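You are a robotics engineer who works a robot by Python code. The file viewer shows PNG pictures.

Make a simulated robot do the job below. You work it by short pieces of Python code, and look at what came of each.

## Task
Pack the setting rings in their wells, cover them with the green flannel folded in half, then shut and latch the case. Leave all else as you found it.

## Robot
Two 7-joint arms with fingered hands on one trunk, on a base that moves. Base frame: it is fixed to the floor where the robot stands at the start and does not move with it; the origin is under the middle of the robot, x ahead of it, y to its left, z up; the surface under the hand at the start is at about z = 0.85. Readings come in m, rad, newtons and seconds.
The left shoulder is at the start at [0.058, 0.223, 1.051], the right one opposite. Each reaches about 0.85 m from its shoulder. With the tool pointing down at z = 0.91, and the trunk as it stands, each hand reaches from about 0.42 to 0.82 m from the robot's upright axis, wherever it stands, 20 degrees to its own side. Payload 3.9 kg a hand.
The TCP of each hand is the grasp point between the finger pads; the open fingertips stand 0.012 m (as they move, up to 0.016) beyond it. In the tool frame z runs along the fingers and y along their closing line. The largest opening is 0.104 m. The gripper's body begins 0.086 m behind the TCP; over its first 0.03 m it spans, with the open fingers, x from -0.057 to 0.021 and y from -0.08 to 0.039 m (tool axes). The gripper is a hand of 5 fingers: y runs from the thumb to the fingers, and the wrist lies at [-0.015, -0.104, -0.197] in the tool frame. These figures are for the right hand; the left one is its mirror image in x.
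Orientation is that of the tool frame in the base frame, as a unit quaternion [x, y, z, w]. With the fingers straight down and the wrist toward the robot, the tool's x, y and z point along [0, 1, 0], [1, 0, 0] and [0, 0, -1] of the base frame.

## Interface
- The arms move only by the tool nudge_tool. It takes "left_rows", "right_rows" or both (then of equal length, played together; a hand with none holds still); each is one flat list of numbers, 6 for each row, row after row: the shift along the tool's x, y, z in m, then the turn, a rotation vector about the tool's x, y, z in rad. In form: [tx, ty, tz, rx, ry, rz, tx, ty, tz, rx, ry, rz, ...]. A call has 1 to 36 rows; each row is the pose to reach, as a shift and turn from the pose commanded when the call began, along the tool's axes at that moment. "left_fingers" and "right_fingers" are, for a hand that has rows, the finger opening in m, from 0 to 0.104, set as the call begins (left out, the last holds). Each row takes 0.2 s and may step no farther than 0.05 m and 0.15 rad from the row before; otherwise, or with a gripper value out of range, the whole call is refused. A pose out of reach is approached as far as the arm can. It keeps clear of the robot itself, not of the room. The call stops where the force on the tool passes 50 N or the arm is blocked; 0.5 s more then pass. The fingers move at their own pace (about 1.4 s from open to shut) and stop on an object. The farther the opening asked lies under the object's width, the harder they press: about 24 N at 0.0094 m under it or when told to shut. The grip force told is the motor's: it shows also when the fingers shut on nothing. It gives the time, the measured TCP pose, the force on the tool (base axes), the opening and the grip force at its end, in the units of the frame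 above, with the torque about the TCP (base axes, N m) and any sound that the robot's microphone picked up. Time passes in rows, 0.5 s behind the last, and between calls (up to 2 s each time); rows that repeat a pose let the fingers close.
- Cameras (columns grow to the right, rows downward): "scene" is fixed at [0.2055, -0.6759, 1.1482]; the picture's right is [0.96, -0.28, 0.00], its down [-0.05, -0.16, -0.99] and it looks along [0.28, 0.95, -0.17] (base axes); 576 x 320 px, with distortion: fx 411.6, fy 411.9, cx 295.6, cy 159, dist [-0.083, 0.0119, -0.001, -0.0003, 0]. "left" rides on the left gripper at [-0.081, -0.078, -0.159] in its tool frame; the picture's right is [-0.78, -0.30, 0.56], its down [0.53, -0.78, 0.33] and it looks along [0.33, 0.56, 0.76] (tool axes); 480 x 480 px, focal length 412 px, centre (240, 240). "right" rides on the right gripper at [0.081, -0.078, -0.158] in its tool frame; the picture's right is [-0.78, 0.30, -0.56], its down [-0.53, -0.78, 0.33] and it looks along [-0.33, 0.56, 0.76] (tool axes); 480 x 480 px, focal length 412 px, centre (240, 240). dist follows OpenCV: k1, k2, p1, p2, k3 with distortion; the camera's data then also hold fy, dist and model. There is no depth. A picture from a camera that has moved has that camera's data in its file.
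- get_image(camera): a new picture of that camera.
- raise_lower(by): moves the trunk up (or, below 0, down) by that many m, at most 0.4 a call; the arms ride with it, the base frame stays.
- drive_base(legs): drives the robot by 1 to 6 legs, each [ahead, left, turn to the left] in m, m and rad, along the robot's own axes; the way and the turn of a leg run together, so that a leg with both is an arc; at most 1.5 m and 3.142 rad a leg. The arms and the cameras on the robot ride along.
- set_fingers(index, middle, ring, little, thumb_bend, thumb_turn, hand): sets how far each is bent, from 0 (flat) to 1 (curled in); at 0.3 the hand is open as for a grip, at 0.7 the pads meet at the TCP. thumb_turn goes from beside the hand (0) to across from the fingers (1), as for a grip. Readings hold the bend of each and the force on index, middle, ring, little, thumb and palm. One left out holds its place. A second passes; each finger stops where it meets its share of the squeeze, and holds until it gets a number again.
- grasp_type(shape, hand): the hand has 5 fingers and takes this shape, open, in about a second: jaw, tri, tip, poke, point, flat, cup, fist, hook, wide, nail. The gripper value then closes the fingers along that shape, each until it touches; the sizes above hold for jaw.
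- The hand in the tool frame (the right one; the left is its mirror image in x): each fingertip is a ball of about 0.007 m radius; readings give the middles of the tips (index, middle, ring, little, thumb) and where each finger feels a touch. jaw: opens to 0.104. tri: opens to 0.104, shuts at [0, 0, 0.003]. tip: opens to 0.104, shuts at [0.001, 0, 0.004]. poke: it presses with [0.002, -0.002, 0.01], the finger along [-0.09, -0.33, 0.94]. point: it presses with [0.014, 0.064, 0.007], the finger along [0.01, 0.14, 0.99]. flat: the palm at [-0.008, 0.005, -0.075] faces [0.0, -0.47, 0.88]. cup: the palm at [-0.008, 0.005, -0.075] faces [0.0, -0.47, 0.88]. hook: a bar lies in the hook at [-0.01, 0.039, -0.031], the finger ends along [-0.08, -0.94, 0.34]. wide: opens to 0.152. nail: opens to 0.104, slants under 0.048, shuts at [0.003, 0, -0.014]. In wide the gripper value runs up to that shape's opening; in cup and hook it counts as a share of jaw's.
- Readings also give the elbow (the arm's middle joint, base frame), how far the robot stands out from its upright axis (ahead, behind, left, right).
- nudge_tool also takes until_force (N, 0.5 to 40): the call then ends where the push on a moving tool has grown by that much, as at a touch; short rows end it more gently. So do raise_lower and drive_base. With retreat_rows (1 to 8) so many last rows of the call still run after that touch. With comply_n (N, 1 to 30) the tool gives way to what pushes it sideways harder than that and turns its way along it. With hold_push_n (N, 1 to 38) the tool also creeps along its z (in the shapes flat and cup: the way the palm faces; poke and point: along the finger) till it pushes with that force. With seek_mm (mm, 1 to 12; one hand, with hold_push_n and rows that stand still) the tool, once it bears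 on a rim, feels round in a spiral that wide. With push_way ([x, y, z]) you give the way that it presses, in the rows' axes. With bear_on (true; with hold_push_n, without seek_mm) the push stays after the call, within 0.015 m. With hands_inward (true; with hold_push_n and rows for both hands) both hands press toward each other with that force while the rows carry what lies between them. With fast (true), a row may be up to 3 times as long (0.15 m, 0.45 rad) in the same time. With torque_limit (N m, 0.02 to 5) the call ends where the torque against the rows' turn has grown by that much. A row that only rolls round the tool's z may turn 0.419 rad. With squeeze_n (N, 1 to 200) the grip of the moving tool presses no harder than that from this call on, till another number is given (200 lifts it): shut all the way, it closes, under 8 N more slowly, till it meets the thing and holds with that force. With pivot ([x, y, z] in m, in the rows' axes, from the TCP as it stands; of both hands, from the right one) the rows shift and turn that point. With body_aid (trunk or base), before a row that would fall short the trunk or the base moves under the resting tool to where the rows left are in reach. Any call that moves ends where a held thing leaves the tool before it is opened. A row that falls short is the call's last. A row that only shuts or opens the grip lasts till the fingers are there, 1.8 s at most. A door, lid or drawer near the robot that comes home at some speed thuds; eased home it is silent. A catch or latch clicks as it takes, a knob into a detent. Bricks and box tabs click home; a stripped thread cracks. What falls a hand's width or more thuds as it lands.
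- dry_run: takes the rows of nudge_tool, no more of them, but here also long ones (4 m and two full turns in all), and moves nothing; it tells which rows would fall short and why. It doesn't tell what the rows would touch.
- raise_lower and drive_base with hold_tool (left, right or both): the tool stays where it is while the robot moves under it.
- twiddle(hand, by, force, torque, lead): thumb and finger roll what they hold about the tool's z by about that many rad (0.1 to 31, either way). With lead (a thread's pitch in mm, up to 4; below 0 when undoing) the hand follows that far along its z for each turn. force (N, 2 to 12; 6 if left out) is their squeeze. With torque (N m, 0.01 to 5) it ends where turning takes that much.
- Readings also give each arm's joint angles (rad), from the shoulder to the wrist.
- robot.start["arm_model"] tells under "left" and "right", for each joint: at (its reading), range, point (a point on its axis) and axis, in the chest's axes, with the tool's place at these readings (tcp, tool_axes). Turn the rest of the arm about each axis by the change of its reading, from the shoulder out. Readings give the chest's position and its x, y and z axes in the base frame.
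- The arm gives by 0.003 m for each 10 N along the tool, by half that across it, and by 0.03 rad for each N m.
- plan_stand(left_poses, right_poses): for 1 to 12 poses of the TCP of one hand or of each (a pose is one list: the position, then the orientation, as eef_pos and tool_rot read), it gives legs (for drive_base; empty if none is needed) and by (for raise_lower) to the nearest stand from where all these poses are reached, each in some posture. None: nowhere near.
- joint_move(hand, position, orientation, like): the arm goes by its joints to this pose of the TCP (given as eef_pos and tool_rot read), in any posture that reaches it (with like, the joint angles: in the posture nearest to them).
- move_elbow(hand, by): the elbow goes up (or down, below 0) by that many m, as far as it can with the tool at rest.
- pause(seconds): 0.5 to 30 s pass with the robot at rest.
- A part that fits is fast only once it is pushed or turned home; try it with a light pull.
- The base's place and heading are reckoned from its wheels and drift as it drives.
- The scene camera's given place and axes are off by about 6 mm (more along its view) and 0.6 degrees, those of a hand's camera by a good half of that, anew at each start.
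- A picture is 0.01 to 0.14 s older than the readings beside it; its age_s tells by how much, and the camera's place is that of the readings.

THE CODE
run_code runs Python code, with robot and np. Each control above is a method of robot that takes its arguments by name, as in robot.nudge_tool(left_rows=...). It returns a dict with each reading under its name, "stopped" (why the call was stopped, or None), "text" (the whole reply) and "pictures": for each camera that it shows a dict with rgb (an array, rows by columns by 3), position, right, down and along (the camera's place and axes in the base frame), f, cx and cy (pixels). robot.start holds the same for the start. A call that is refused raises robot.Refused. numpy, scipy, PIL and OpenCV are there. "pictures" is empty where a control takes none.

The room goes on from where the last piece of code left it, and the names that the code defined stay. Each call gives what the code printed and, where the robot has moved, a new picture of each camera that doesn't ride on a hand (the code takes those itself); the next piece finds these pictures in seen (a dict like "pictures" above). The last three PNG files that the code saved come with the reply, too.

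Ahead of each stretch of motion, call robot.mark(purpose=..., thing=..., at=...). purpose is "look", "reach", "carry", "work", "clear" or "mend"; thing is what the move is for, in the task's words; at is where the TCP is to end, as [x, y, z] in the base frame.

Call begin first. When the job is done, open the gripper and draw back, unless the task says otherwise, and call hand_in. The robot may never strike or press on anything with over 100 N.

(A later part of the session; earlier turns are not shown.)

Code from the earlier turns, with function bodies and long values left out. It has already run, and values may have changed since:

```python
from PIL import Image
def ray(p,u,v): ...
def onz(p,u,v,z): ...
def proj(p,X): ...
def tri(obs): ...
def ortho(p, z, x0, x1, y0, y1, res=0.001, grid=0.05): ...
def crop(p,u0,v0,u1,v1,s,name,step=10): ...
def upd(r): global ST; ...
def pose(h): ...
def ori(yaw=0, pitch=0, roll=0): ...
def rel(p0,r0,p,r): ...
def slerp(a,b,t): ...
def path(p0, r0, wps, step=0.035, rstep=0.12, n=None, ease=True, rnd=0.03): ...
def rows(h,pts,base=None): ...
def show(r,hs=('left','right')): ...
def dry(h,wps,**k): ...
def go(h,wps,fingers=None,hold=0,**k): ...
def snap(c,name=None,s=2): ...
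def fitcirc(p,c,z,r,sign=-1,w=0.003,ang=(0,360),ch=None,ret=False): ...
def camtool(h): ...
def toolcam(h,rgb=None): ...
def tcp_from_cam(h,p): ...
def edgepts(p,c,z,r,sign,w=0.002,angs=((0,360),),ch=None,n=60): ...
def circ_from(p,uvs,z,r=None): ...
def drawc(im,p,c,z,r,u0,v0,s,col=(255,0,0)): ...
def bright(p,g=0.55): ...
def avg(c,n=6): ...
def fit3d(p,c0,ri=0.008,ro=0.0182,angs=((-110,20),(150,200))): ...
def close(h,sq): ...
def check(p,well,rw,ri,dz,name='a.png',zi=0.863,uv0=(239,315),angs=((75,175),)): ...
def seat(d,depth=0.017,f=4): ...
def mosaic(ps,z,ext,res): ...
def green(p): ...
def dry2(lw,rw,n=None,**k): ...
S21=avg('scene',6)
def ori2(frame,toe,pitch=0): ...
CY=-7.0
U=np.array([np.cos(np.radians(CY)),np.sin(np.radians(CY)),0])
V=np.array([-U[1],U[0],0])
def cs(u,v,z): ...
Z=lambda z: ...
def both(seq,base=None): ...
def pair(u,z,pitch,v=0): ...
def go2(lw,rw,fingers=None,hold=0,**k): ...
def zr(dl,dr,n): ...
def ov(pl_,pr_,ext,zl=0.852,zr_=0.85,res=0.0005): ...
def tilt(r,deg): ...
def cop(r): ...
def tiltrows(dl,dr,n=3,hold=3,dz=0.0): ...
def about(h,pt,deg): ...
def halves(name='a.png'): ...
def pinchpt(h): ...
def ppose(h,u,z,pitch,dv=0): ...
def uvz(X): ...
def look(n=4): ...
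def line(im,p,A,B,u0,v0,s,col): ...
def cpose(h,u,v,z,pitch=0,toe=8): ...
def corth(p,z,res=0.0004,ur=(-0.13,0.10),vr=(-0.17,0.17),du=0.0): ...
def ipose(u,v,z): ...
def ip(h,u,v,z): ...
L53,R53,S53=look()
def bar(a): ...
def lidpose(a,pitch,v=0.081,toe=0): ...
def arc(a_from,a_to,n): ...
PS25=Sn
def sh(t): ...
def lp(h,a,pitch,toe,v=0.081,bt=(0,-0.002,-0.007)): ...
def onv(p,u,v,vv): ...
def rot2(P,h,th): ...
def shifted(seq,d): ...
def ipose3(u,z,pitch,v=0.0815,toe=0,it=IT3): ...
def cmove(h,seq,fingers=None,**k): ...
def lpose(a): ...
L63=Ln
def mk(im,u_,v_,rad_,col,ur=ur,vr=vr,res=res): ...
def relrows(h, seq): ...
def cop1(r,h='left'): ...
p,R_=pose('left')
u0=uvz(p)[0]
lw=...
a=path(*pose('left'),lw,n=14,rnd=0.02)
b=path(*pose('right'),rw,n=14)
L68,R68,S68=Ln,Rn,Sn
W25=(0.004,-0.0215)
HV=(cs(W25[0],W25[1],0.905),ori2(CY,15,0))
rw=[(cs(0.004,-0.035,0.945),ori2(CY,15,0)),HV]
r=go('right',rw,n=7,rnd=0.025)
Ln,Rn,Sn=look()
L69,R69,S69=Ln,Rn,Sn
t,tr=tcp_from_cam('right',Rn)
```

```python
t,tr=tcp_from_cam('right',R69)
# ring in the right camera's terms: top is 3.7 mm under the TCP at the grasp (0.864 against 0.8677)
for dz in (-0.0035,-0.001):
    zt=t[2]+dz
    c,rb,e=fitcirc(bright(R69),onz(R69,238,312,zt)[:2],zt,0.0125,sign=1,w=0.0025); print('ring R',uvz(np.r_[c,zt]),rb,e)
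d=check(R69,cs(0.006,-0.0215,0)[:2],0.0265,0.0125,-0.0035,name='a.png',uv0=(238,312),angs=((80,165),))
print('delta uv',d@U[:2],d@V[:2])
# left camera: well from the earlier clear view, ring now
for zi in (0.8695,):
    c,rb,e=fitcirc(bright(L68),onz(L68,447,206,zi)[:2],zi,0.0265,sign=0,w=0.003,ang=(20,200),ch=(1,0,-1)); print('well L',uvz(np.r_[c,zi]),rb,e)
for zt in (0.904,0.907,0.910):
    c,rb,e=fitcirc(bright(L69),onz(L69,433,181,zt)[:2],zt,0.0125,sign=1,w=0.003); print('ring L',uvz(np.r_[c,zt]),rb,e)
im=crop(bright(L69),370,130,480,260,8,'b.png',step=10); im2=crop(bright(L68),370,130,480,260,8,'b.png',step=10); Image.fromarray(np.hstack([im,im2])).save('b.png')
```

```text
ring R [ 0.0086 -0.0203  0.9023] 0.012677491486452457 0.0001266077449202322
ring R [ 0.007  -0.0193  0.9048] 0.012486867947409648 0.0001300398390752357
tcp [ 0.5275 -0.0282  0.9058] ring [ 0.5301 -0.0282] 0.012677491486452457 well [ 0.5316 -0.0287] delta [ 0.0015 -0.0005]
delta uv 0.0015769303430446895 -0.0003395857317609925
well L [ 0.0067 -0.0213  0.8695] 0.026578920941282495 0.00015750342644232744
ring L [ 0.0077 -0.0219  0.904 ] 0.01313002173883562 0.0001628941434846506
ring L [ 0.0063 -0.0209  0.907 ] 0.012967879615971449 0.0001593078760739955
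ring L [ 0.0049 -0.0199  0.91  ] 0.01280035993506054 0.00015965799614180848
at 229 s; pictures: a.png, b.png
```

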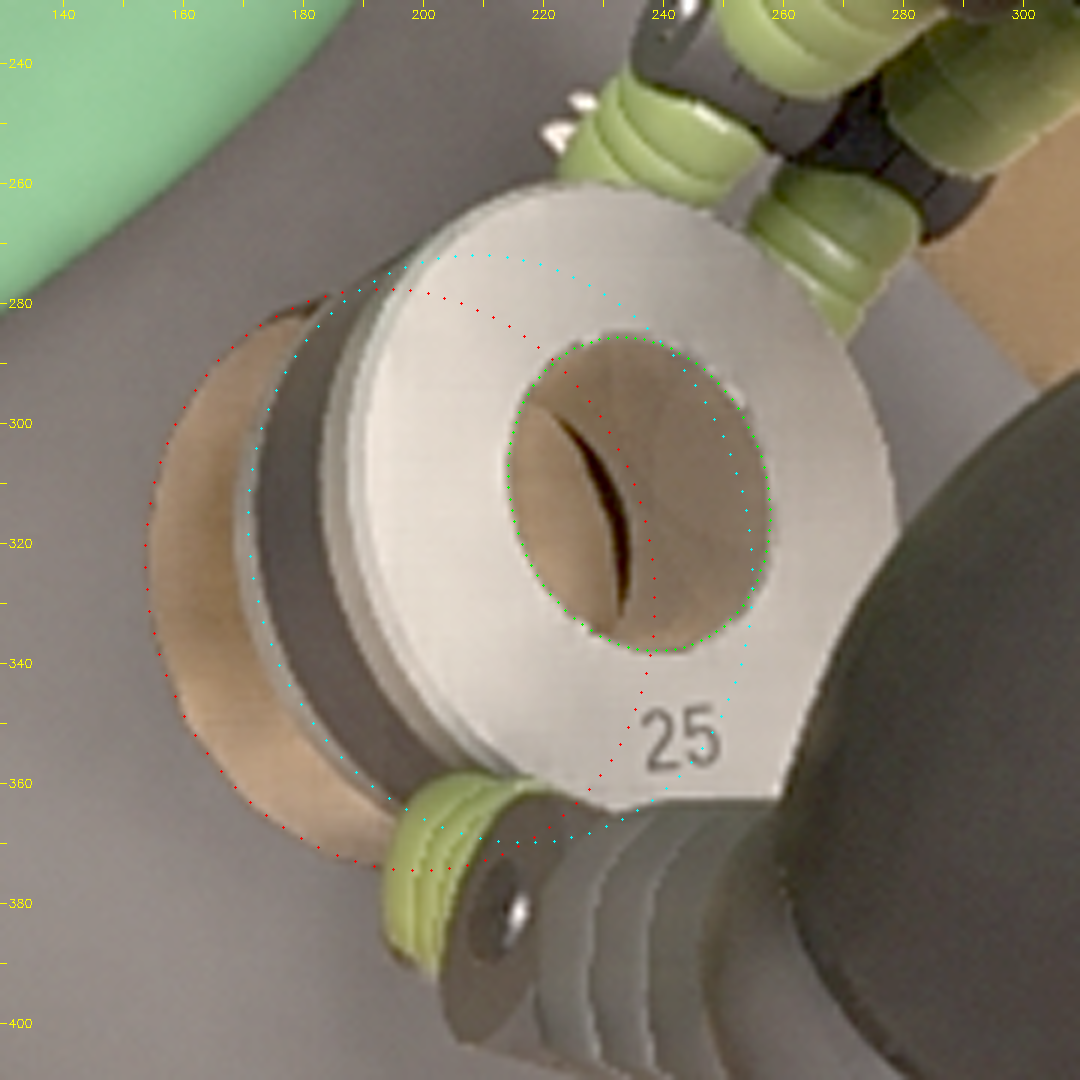

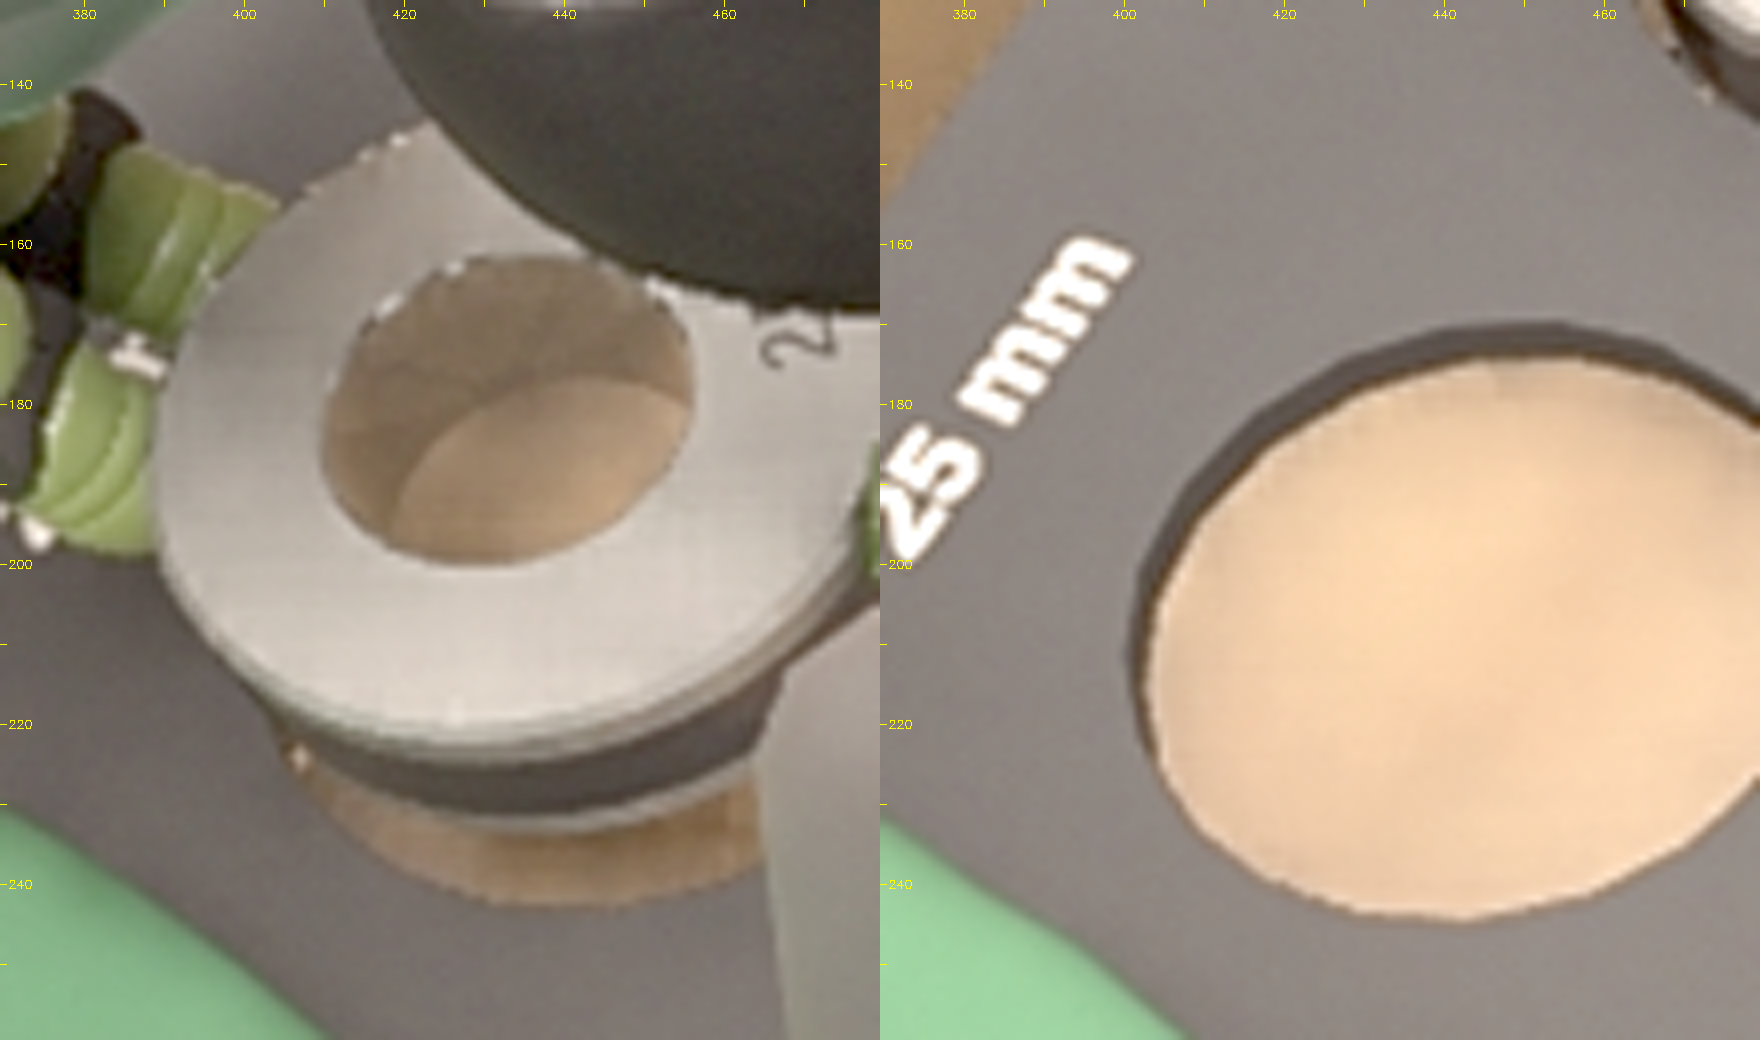

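```python
p,R_=pose('right'); z0=p[2]; d=0.0019*U-0.0005*V
seq=[(p+d*k-Z(dz),R_) for k,dz in [(0.8,0.004),(1,0.009),(1,0.0135),(1,0.017),(1,0.0195),(1,0.022),(1,0.0245),(1,0.027),(1,0.0295),(1,0.032)]]
r=upd(robot.nudge_tool(right_rows=rows('right',seq),until_force=4)); show(r,('right',)); print('sank',z0-pose('right')[0][2],r['right_moment'])
Ln,Rn,Sn=look(); L70,R70,S70=Ln,Rn,Sn
crop(bright(Sn,0.8),320,200,420,265,11,'a.png',step=5)
im=crop(bright(Ln),370,130,480,270,6,'b.png',step=10); im2=crop(bright(Rn),150,250,290,390,6,'b.png',step=10); Image.fromarray(np.hstack([im,im2])).save('b.png')
t,tr=tcp_from_cam('right',Rn); print(uvz(t))
```

```text
t 231.0 stopped: stopped in row 9 (right hand): the force on the tool changed by as much as was asked; the commanded pose now lies on the row's line, as far along as the tool got
right pos [0.5298, -0.0289, 0.8822] yaw/roll/pitch [ 7.7 -0.4  0.4] F [-0.3, -0.8, -1.8] w 0.0399 grip 20.2 ff [9.9, 11.4, 0.0, 0.1, 19.7, 0.0]
right_touch [[0.0074, 0.0249, 0.0039], [-0.0081, 0.0237, 0.0037], None, None, [0.0005, -0.0257, 0.0033]]
sank 0.02400000000000002 [-0.03, 0.03, -0.01]
pos spread [0. 0. 0.]
pos spread [0. 0. 0.]
pos spread [0. 0. 0.]
[ 0.0081 -0.0209  0.8826]
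at 231 s; pictures: scene, a.png, b.png
```

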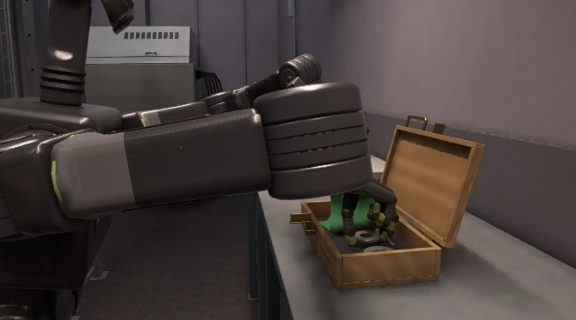

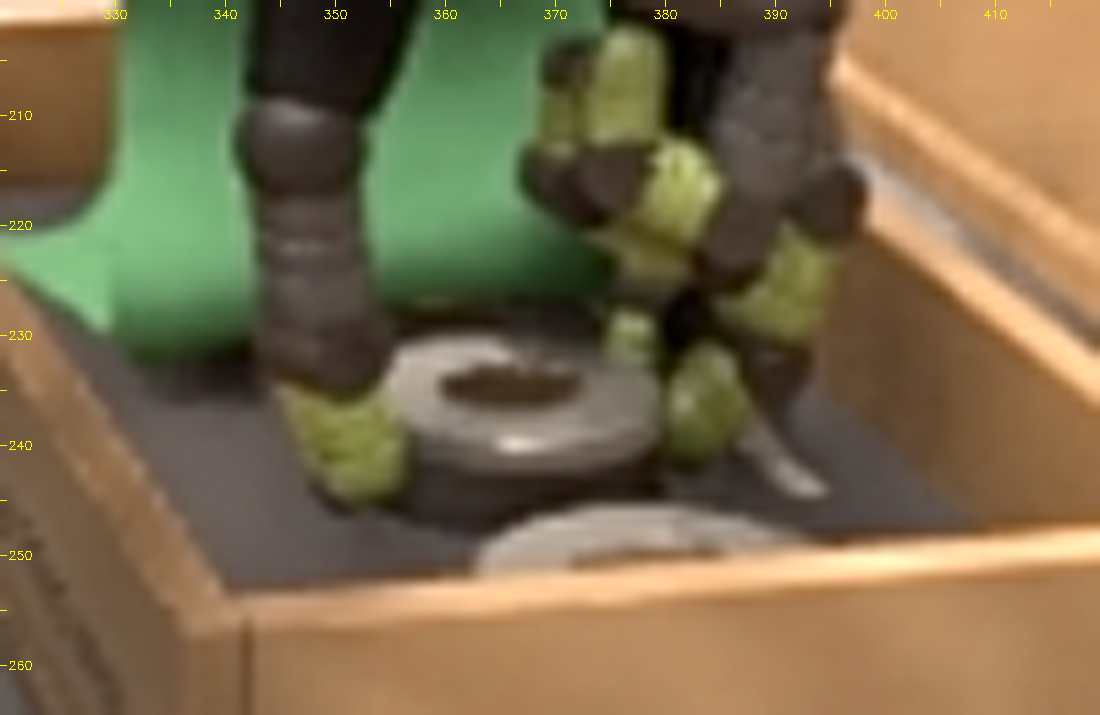

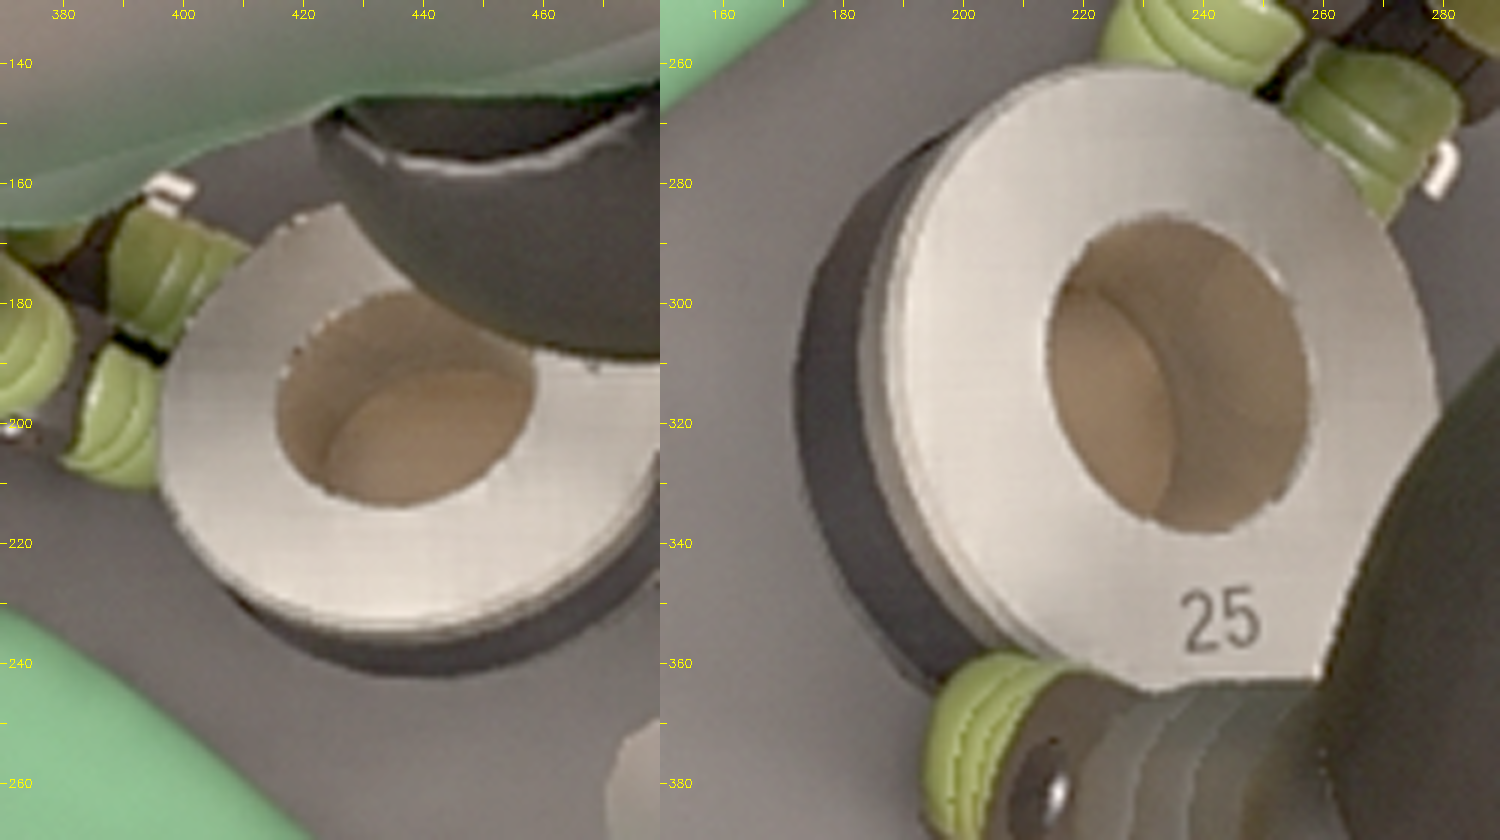

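```python
p,R_=pose('right')
RW=(cs(-0.03,-0.30,1.0),ori2(CY,8,0))
robot.mark(purpose='clear',thing='25 mm setting ring',at=[float(x) for x in RW[0]])
r=upd(robot.nudge_tool(right_rows=[0]*6,right_fingers=0.062)); show(r,('right',))
R71=avg('right',2)
if r['right_width']>0.058 and max(r['right_finger forces'])<1:
    r=go('right',[(p+Z(0.065),R_)],n=4)
Ln,Rn,Sn=look(); L72,R72,S72=Ln,Rn,Sn
crop(bright(Sn,0.8),320,200,420,265,11,'a.png',step=5)
```

```text
t 232.5 stopped: None
right pos [0.5296, -0.0291, 0.8822] yaw/roll/pitch [ 7.7 -0.3  0.4] F [-0.2, 0.7, 1.2] w 0.0648 grip 0.0 ff [0.0, 0.1, 0.0, 0.0, 0.3, 0.0]
pos spread [0. 0. 0.]
t 234.3 stopped: None
right pos [0.5278, -0.0283, 0.9477] yaw/roll/pitch [ 7.7 -0.3  0.4] F [0.2, 0.8, 0.5] w 0.0637 grip 0.0 ff [0.1, 0.0, 0.0, 0.0, 0.0, 0.0]
pos spread [0. 0. 0.]
pos spread [0. 0. 0.]
pos spread [0. 0. 0.]
at 234 s; pictures: scene, b.png, a.png
```

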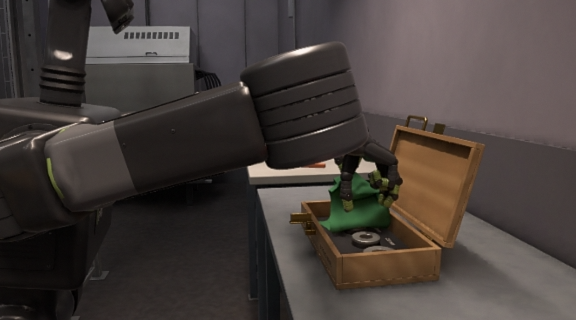

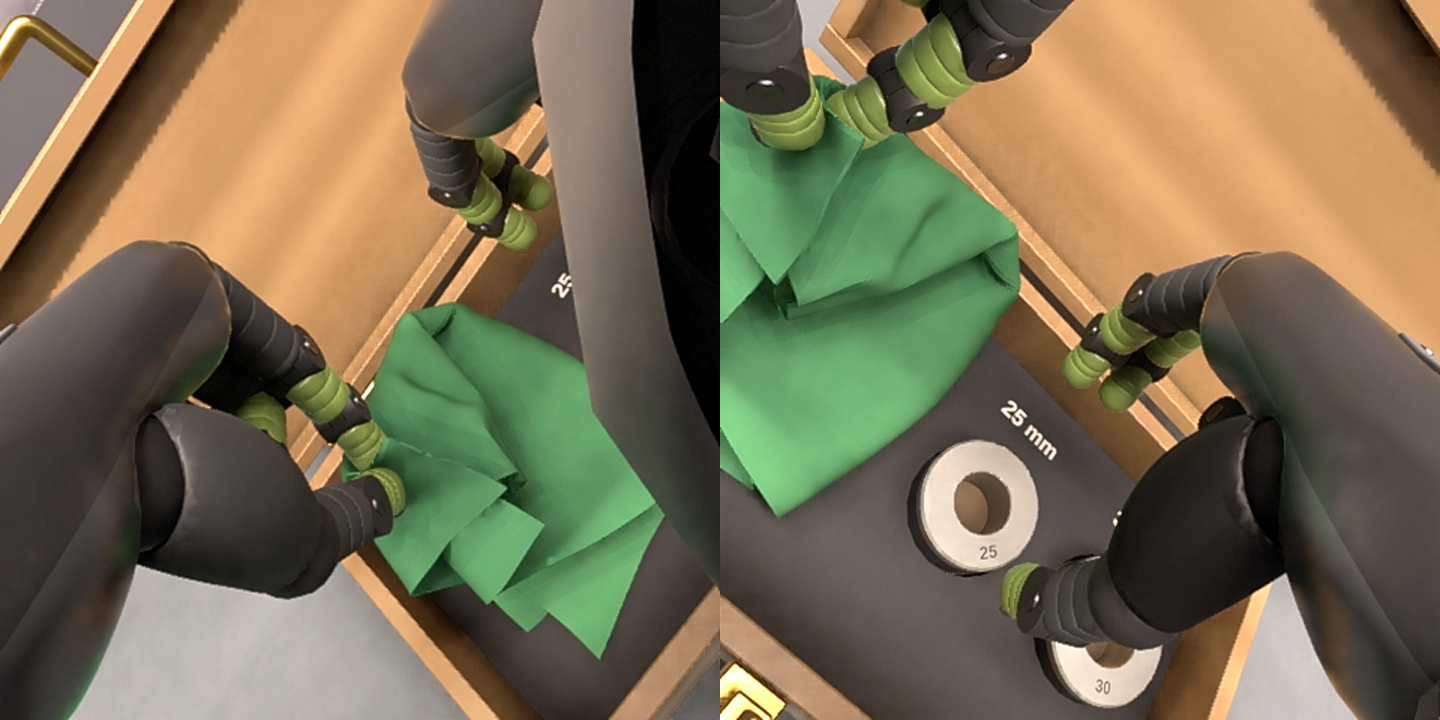

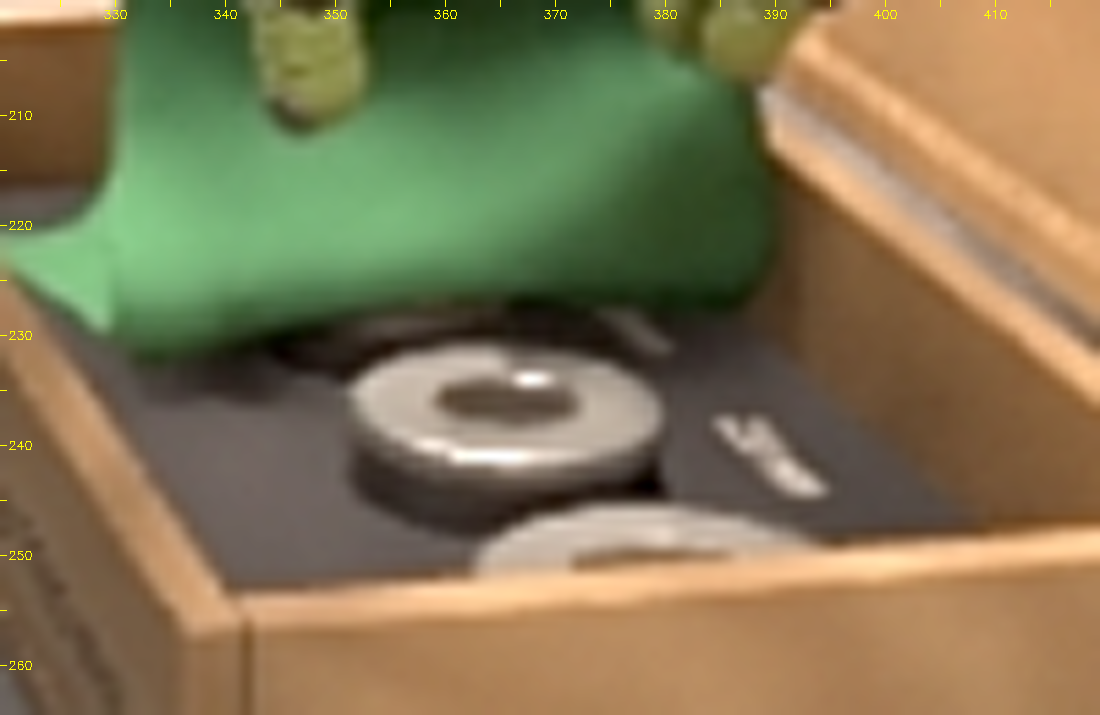

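```python
for zt in (0.877,0.880,0.883):
    c,rb,e=fitcirc(bright(R72),onz(R72,174.5,335,zt)[:2],zt,0.0125,sign=1,w=0.003); print('ring25',uvz(np.r_[c,zt]),round(rb,5),round(e,5))
p,R_=pose('left'); u0=0.004
lw=[(cs(u0,v_,z_),ori2(CY,toe_,1)) for v_,z_,toe_ in [(0.05,1.002,-21),(0.0,1.0,-16),(-0.04,0.982,-12),(-0.075,0.953,-10),(-0.096,0.927,-10),(-0.103,0.912,-10)]]
RW=(cs(-0.04,-0.28,1.07),ori2(CY,20,0))
rw=[(cs(-0.01,-0.16,0.99),ori2(CY,17,0)),RW]
a=path(*pose('left'),lw,n=17,rnd=0.015); b=path(*pose('right'),rw,n=9); b+=[b[-1]]*(len(a)-len(b))
t=robot.dry_run(left_rows=rows('left',a),right_rows=rows('right',b))['text']; print(sh(t))
if 'fall short' not in t:
    robot.mark(purpose='carry',thing='green flannel, back over the rings',at=[float(x) for x in cs(u0,-0.103,0.897)])
    r=upd(robot.nudge_tool(left_rows=rows('left',a),right_rows=rows('right',b))); show(r)
Ln,Rn,Sn=look(); L73,R73,S73=Ln,Rn,Sn
print(uvz(tcp_from_cam('left',Ln)[0]))
```

```text
ring25 [ 0.0107 -0.0202  0.877 ] 0.01245 0.00015
ring25 [ 0.0094 -0.0194  0.88  ] 0.01229 0.00014
ring25 [ 0.0081 -0.0186  0.883 ] 0.01212 0.00013
every row is in reach
t 238.9 stopped: None
left pos [0.5157, -0.1123, 0.9128] yaw/roll/pitch [-17.2   0.3   1.1] F [-0.2, 0.4, 0.4] w 0.0071 grip 14.1 ff [0.1, 0.1, 0.0, 0.0, 0.0, 0.0]
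right pos [0.4511, -0.2801, 1.0693] yaw/roll/pitch [12.9 -0.1 -0.3] F [-0.1, -0.4, 0.2] w 0.0637 grip 0.0 ff [0.1, 0.0, 0.1, 0.0, 0.0, 0.1]
pos spread [0. 0. 0.]
pos spread [0. 0. 0.]
pos spread [0. 0. 0.]
[ 0.0027 -0.1079  0.912 ]
at 239 s; pictures: scene, a.png, b.png
```

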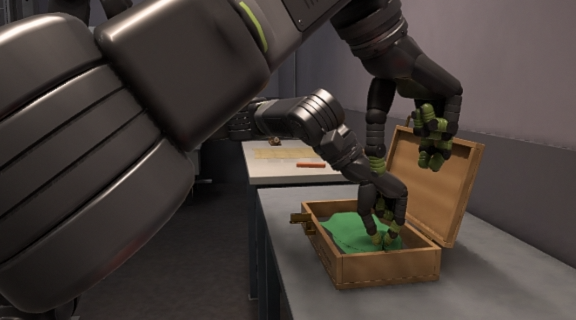

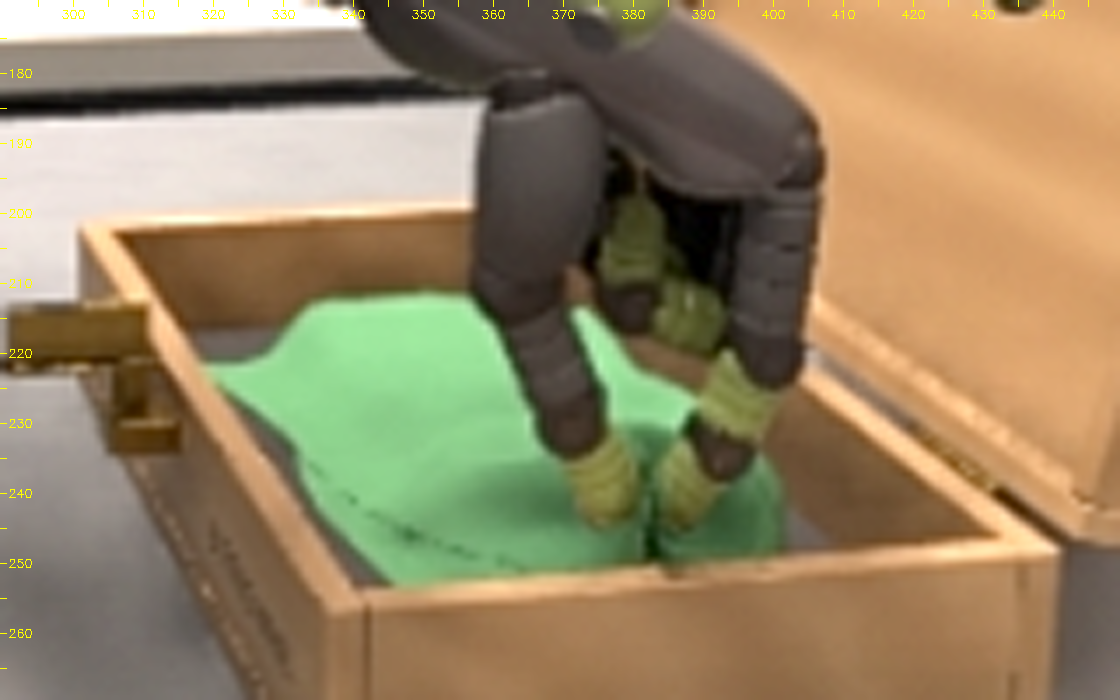

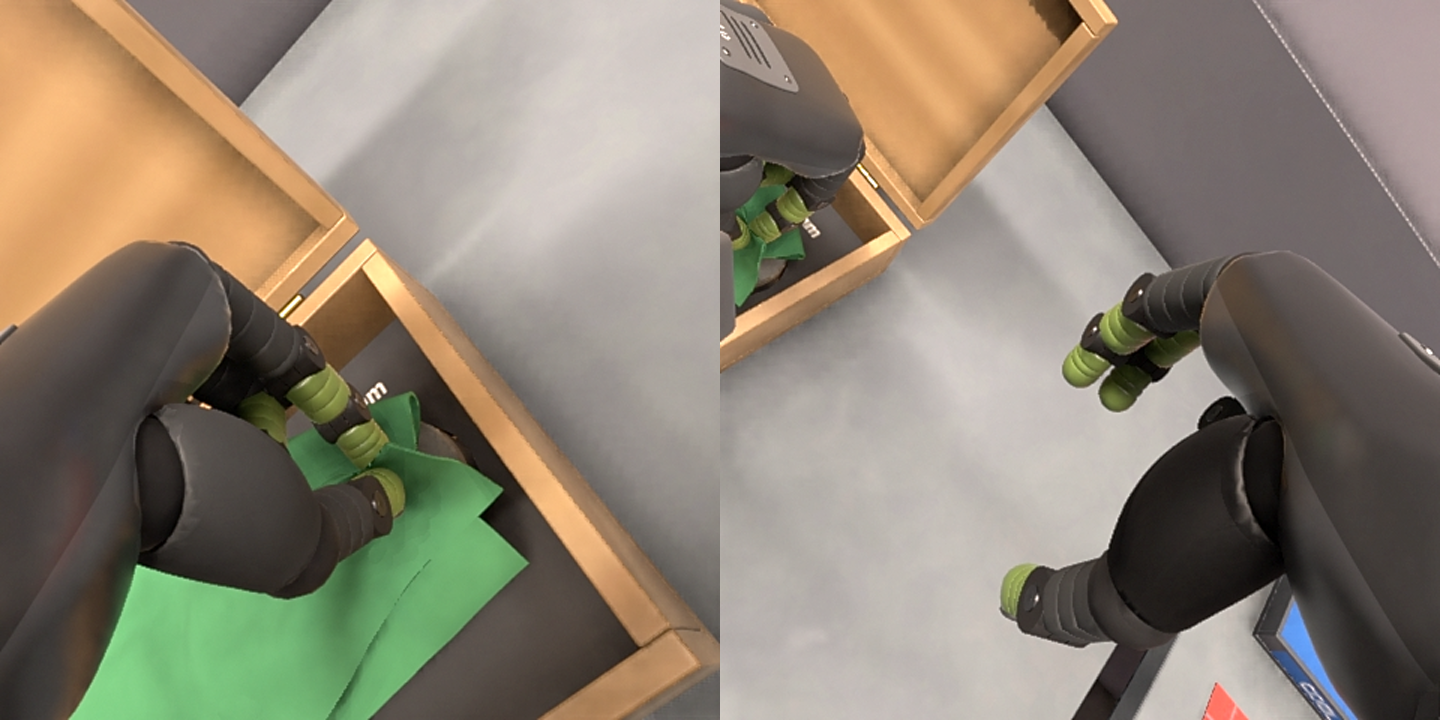

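```python
Sn=avg('scene',10)
im=[crop(bright(x,0.7),310,200,380,230,16,'a.png',step=5) for x in (S53,PS25,S72,Sn,S21)]
Image.fromarray(np.vstack(im[:4:]+[im[4]])[:, :]).resize((896,int(480*5*0.8))).save('a.png')
for nm,(a_,b_,z_) in dict(before=(318.3,219.3,0.875),now=(319,222,0.875)).items(): print(nm,uvz(onz(Sn,a_,b_,z_)))
```

```text
pos spread [0. 0. 0.]
before [-0.0481  0.1265  0.875 ]
now [-0.0506  0.1082  0.875 ]
at 239 s; pictures: a.png
```

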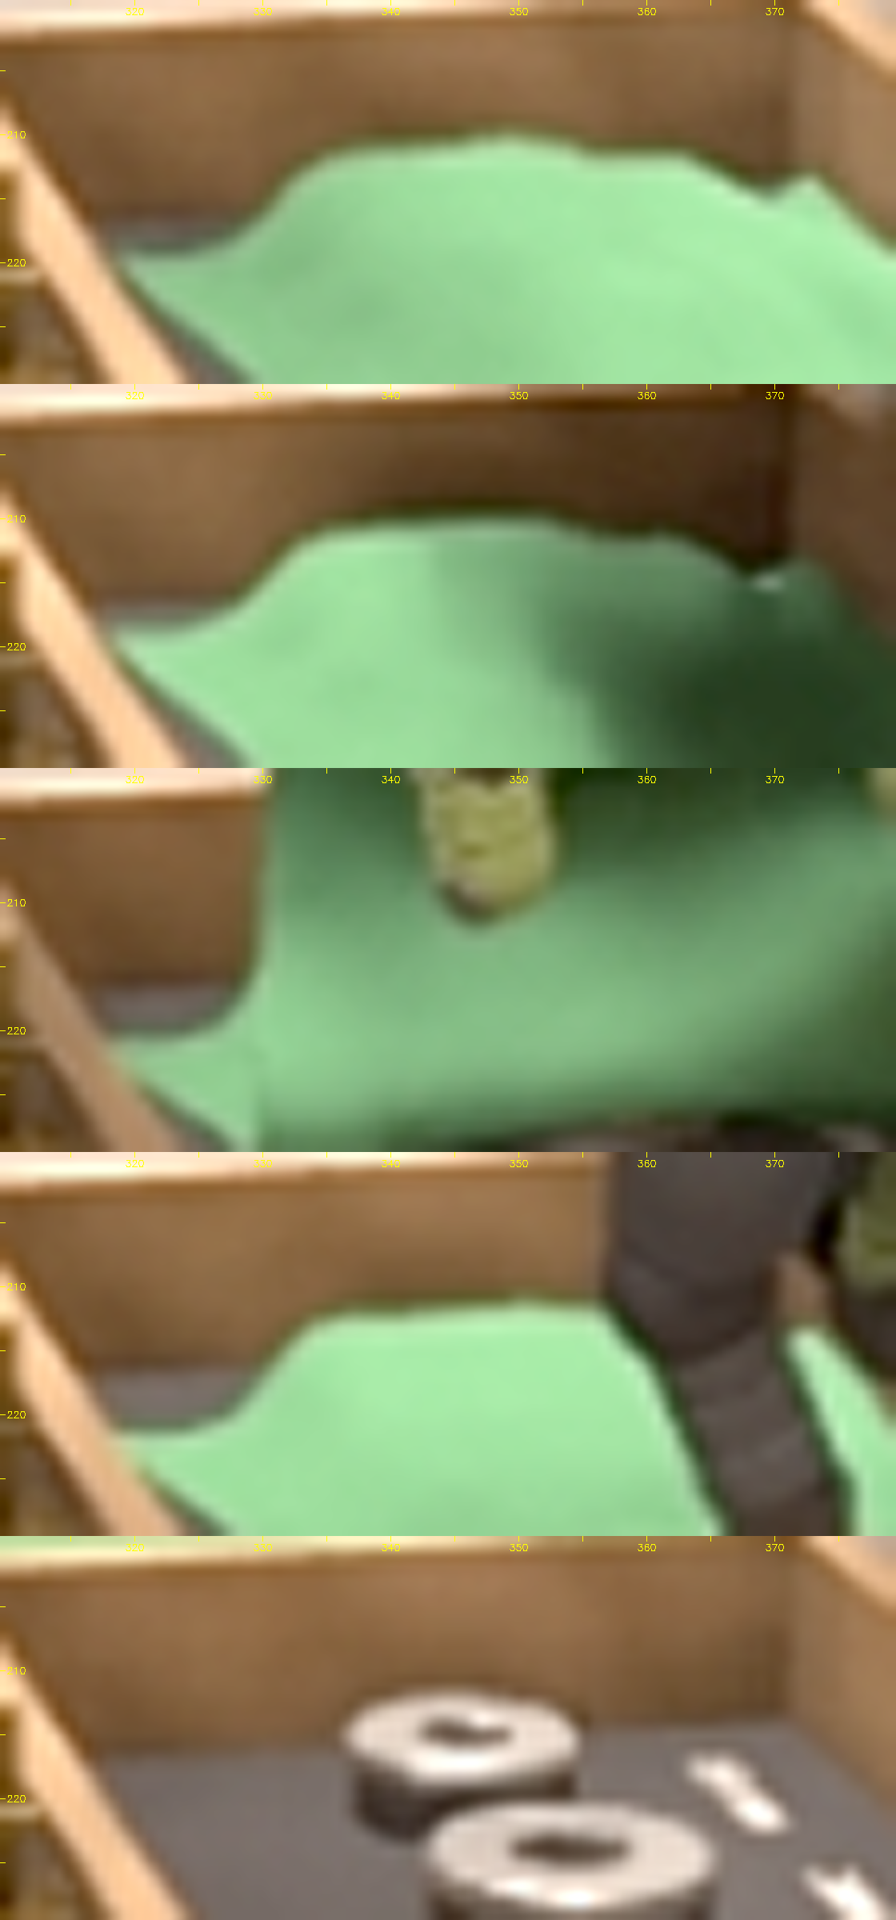

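```python
p,R_=pose('left'); zc_=tcp_from_cam('left',L73)[0][2]
dz=zc_-0.8955
seq=[(p+0.001*U+0.001*V-Z(x),R_) for x in (0.005,0.010,0.013,dz)]
r=upd(robot.nudge_tool(left_rows=rows('left',seq),until_force=3)); show(r,('left',))
robot.mark(purpose='work',thing='green flannel, spread its end',at=[float(x) for x in pose('left')[0]])
r=upd(robot.nudge_tool(left_rows=[0]*6*3,left_fingers=0.036)); show(r,('left',)); cop1(r)
Ln=avg('left',3); L74=Ln; print(uvz(tcp_from_cam('left',Ln)[0]))
crop(bright(Ln),160,200,420,480,4,'b.png',step=10)
```

```text
t 240.5 stopped: stopped in row 4 (left hand): the force on the tool changed by as much as was asked; the commanded pose now lies on the row's line, as far along as the tool got
left pos [0.5165, -0.1118, 0.8971] yaw/roll/pitch [-17.2   0.2   1. ] F [-0.9, -0.2, 2.5] w 0.0072 grip 14.6 ff [0.0, 0.0, 0.0, 0.0, 0.0, 0.0]
t 242.3 stopped: None
left pos [0.5165, -0.1118, 0.8966] yaw/roll/pitch [-17.2   0.3   1.1] F [0.3, 0.1, 0.8] w 0.0239 grip 3.3 ff [0.0, 0.1, 0.0, 0.0, 0.1, 0.0]
F tool [-0.2871 -0.0809 -1.3835] M tool [-0.0722 -0.0303  0.019 ] centre of push y 0.0522 tips [-0.0011, 0.0143, 0.0027] [-0.0011, -0.0092, 0.0004]
pos spread [0.0001 0.     0.0002]
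[ 0.0042 -0.1072  0.898 ]
at 242 s; pictures: scene, b.png
```

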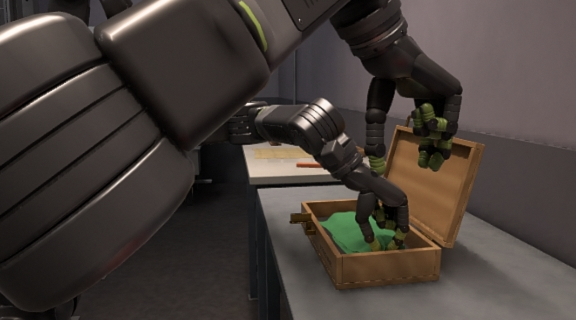

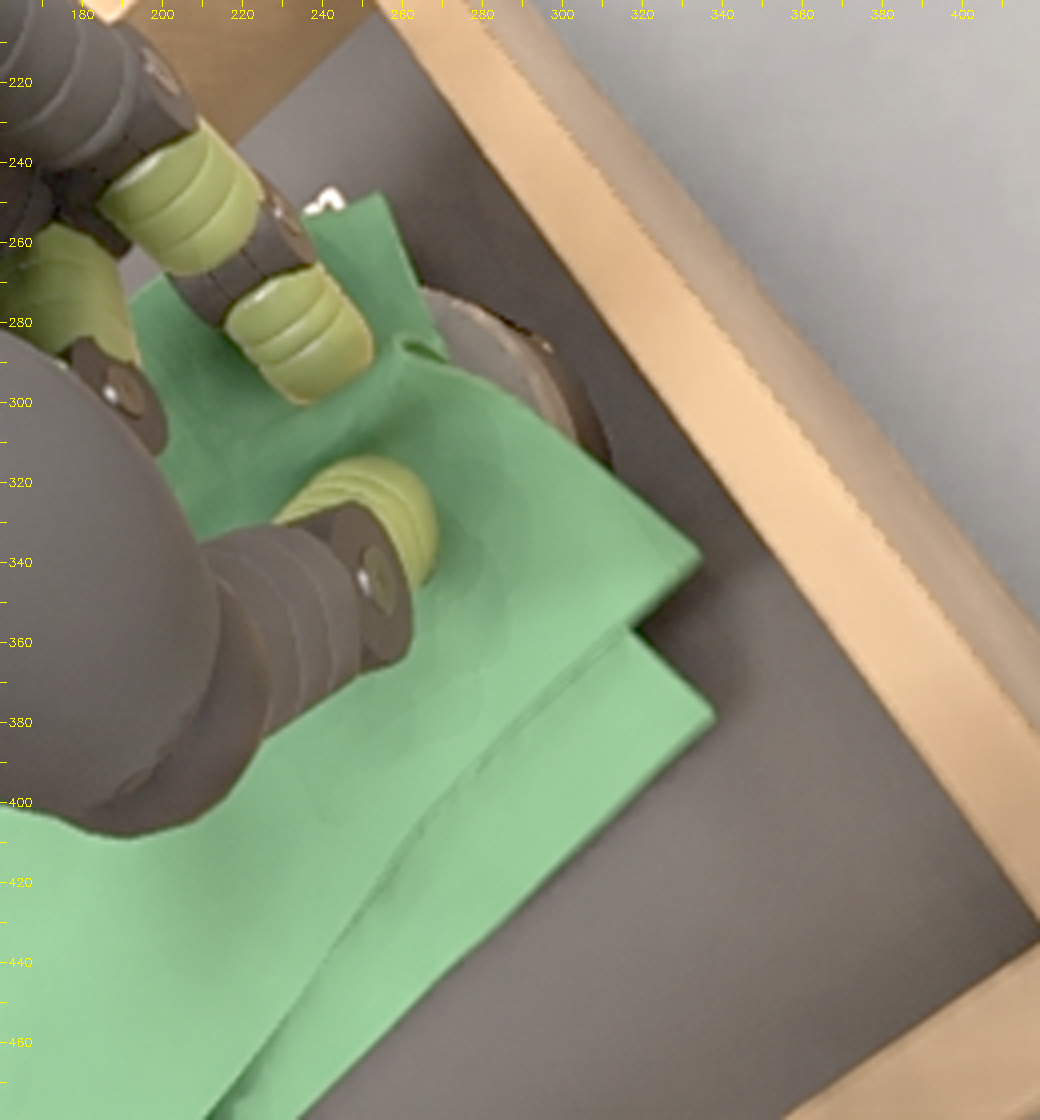

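```python
r=upd(robot.nudge_tool(left_rows=[0,0,-0.001,0,0,0]*3,left_fingers=0.042)); show(r,('left',)); cop1(r)
Ln=avg('left',3); L75=Ln; print(uvz(tcp_from_cam('left',Ln)[0]))
crop(bright(Ln),160,200,420,480,4,'b.png',step=10)
```

```text
t 244.0 stopped: None
left pos [0.5156, -0.1117, 0.8984] yaw/roll/pitch [-17.2   0.3   1.1] F [0.0, 0.1, 0.2] w 0.042 grip 0.1 ff [0.0, 0.1, 0.0, 0.1, 0.0, 0.0]
F tool [-0.2136 -0.0133 -0.2015] M tool [ 0.0096 -0.003  -0.    ] centre of push y -0.0474 tips [-0.0005, 0.0283, 0.0037] [-0.0004, -0.0295, 0.0037]
pos spread [0. 0. 0.]
[ 0.0062 -0.1067  0.8988]
at 244 s; pictures: scene, b.png
```

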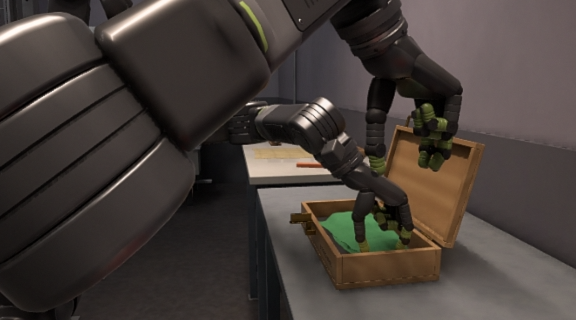

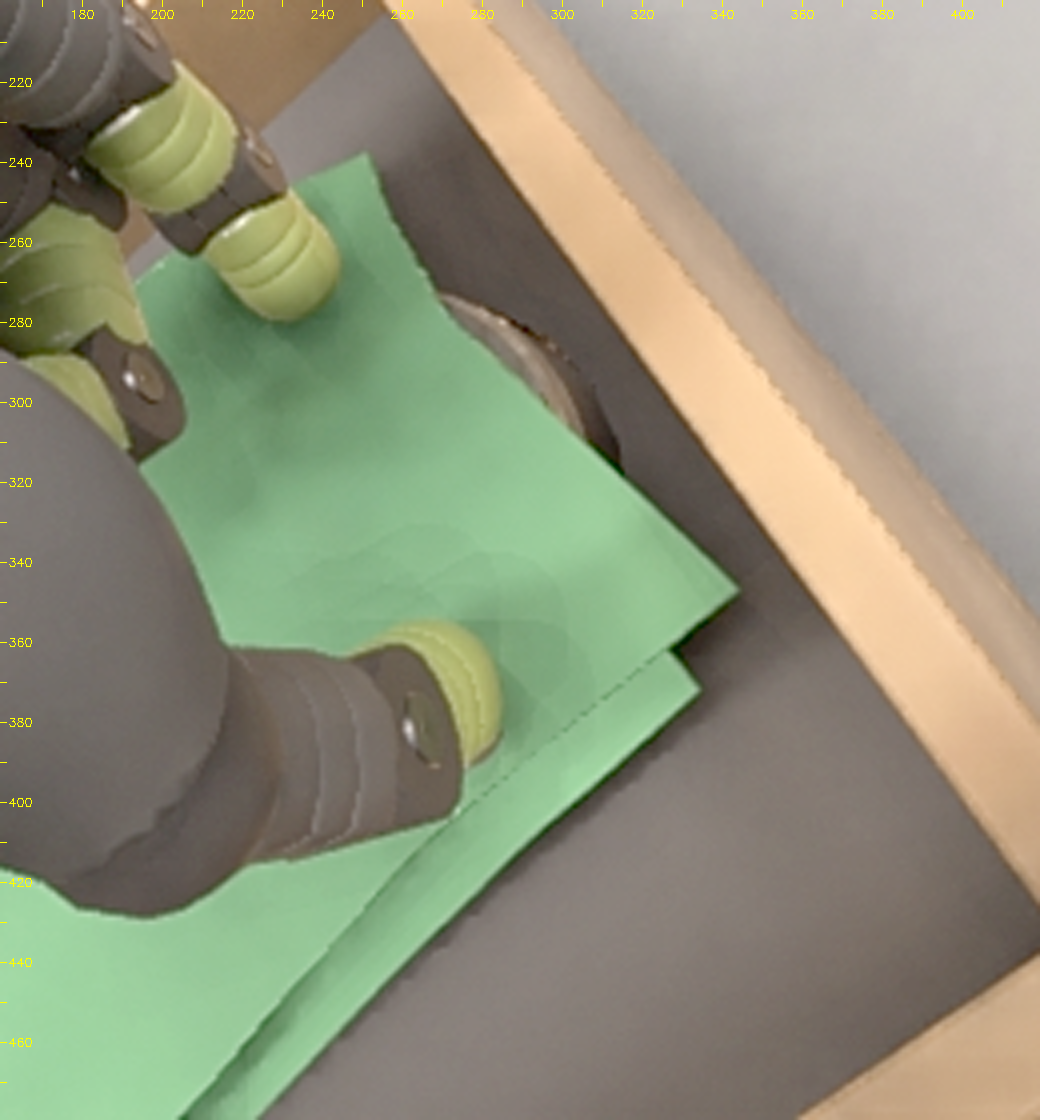

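```python
p,R_=pose('left')
robot.mark(purpose='reach',thing='green flannel, left end',at=[float(x) for x in cs(-0.01,0.10,0.90)])
r=go('left',[(p+Z(0.03),R_),(cs(0.0,-0.07,0.955),ori2(CY,-10,0))],n=5,rnd=0.015)
Ln,Rn,Sn=look(); L76,R76,S76=Ln,Rn,Sn
if r['stopped'] is None:
    r=go('left',[(cs(-0.012,0.06,0.955),ori2(CY,-8,-5)),(cs(-0.014,0.10,0.94),ori2(CY,-8,-6))],fingers=0.02,n=7)
Ln,Rn,Sn=look(); L77,R77,S77=Ln,Rn,Sn
Image.fromarray(np.vstack([np.hstack([corth(bright(x,0.9),0.883,ur=(-0.10,0.10),vr=(-0.16,0.16),du=du_) for x,du_ in row]) for row in (((L77,0),(L76,0)),((R77,0.0035),(L63,0)))])).save('c.png')
```

```text
t 245.7 stopped: None
left pos [0.516, -0.0761, 0.953] yaw/roll/pitch [-16.8  -0.2   0.1] F [-0.4, -0.4, 0.3] w 0.042 grip 0.2 ff [0.0, 0.1, 0.1, 0.0, 0.1, 0.1]
pos spread [0. 0. 0.]
pos spread [0. 0. 0.]
pos spread [0. 0. 0.]
t 247.5 stopped: None
left pos [0.5221, 0.0942, 0.941] yaw/roll/pitch [-15.   -0.5  -6. ] F [0.7, 0.4, 0.1] w 0.0156 grip 0.0 ff [0.0, 0.0, 0.0, 0.1, 0.0, 0.0]
pos spread [0. 0. 0.]
pos spread [0. 0. 0.]
pos spread [0. 0. 0.]
at 248 s; pictures: scene, a.png, b.png, c.png
```

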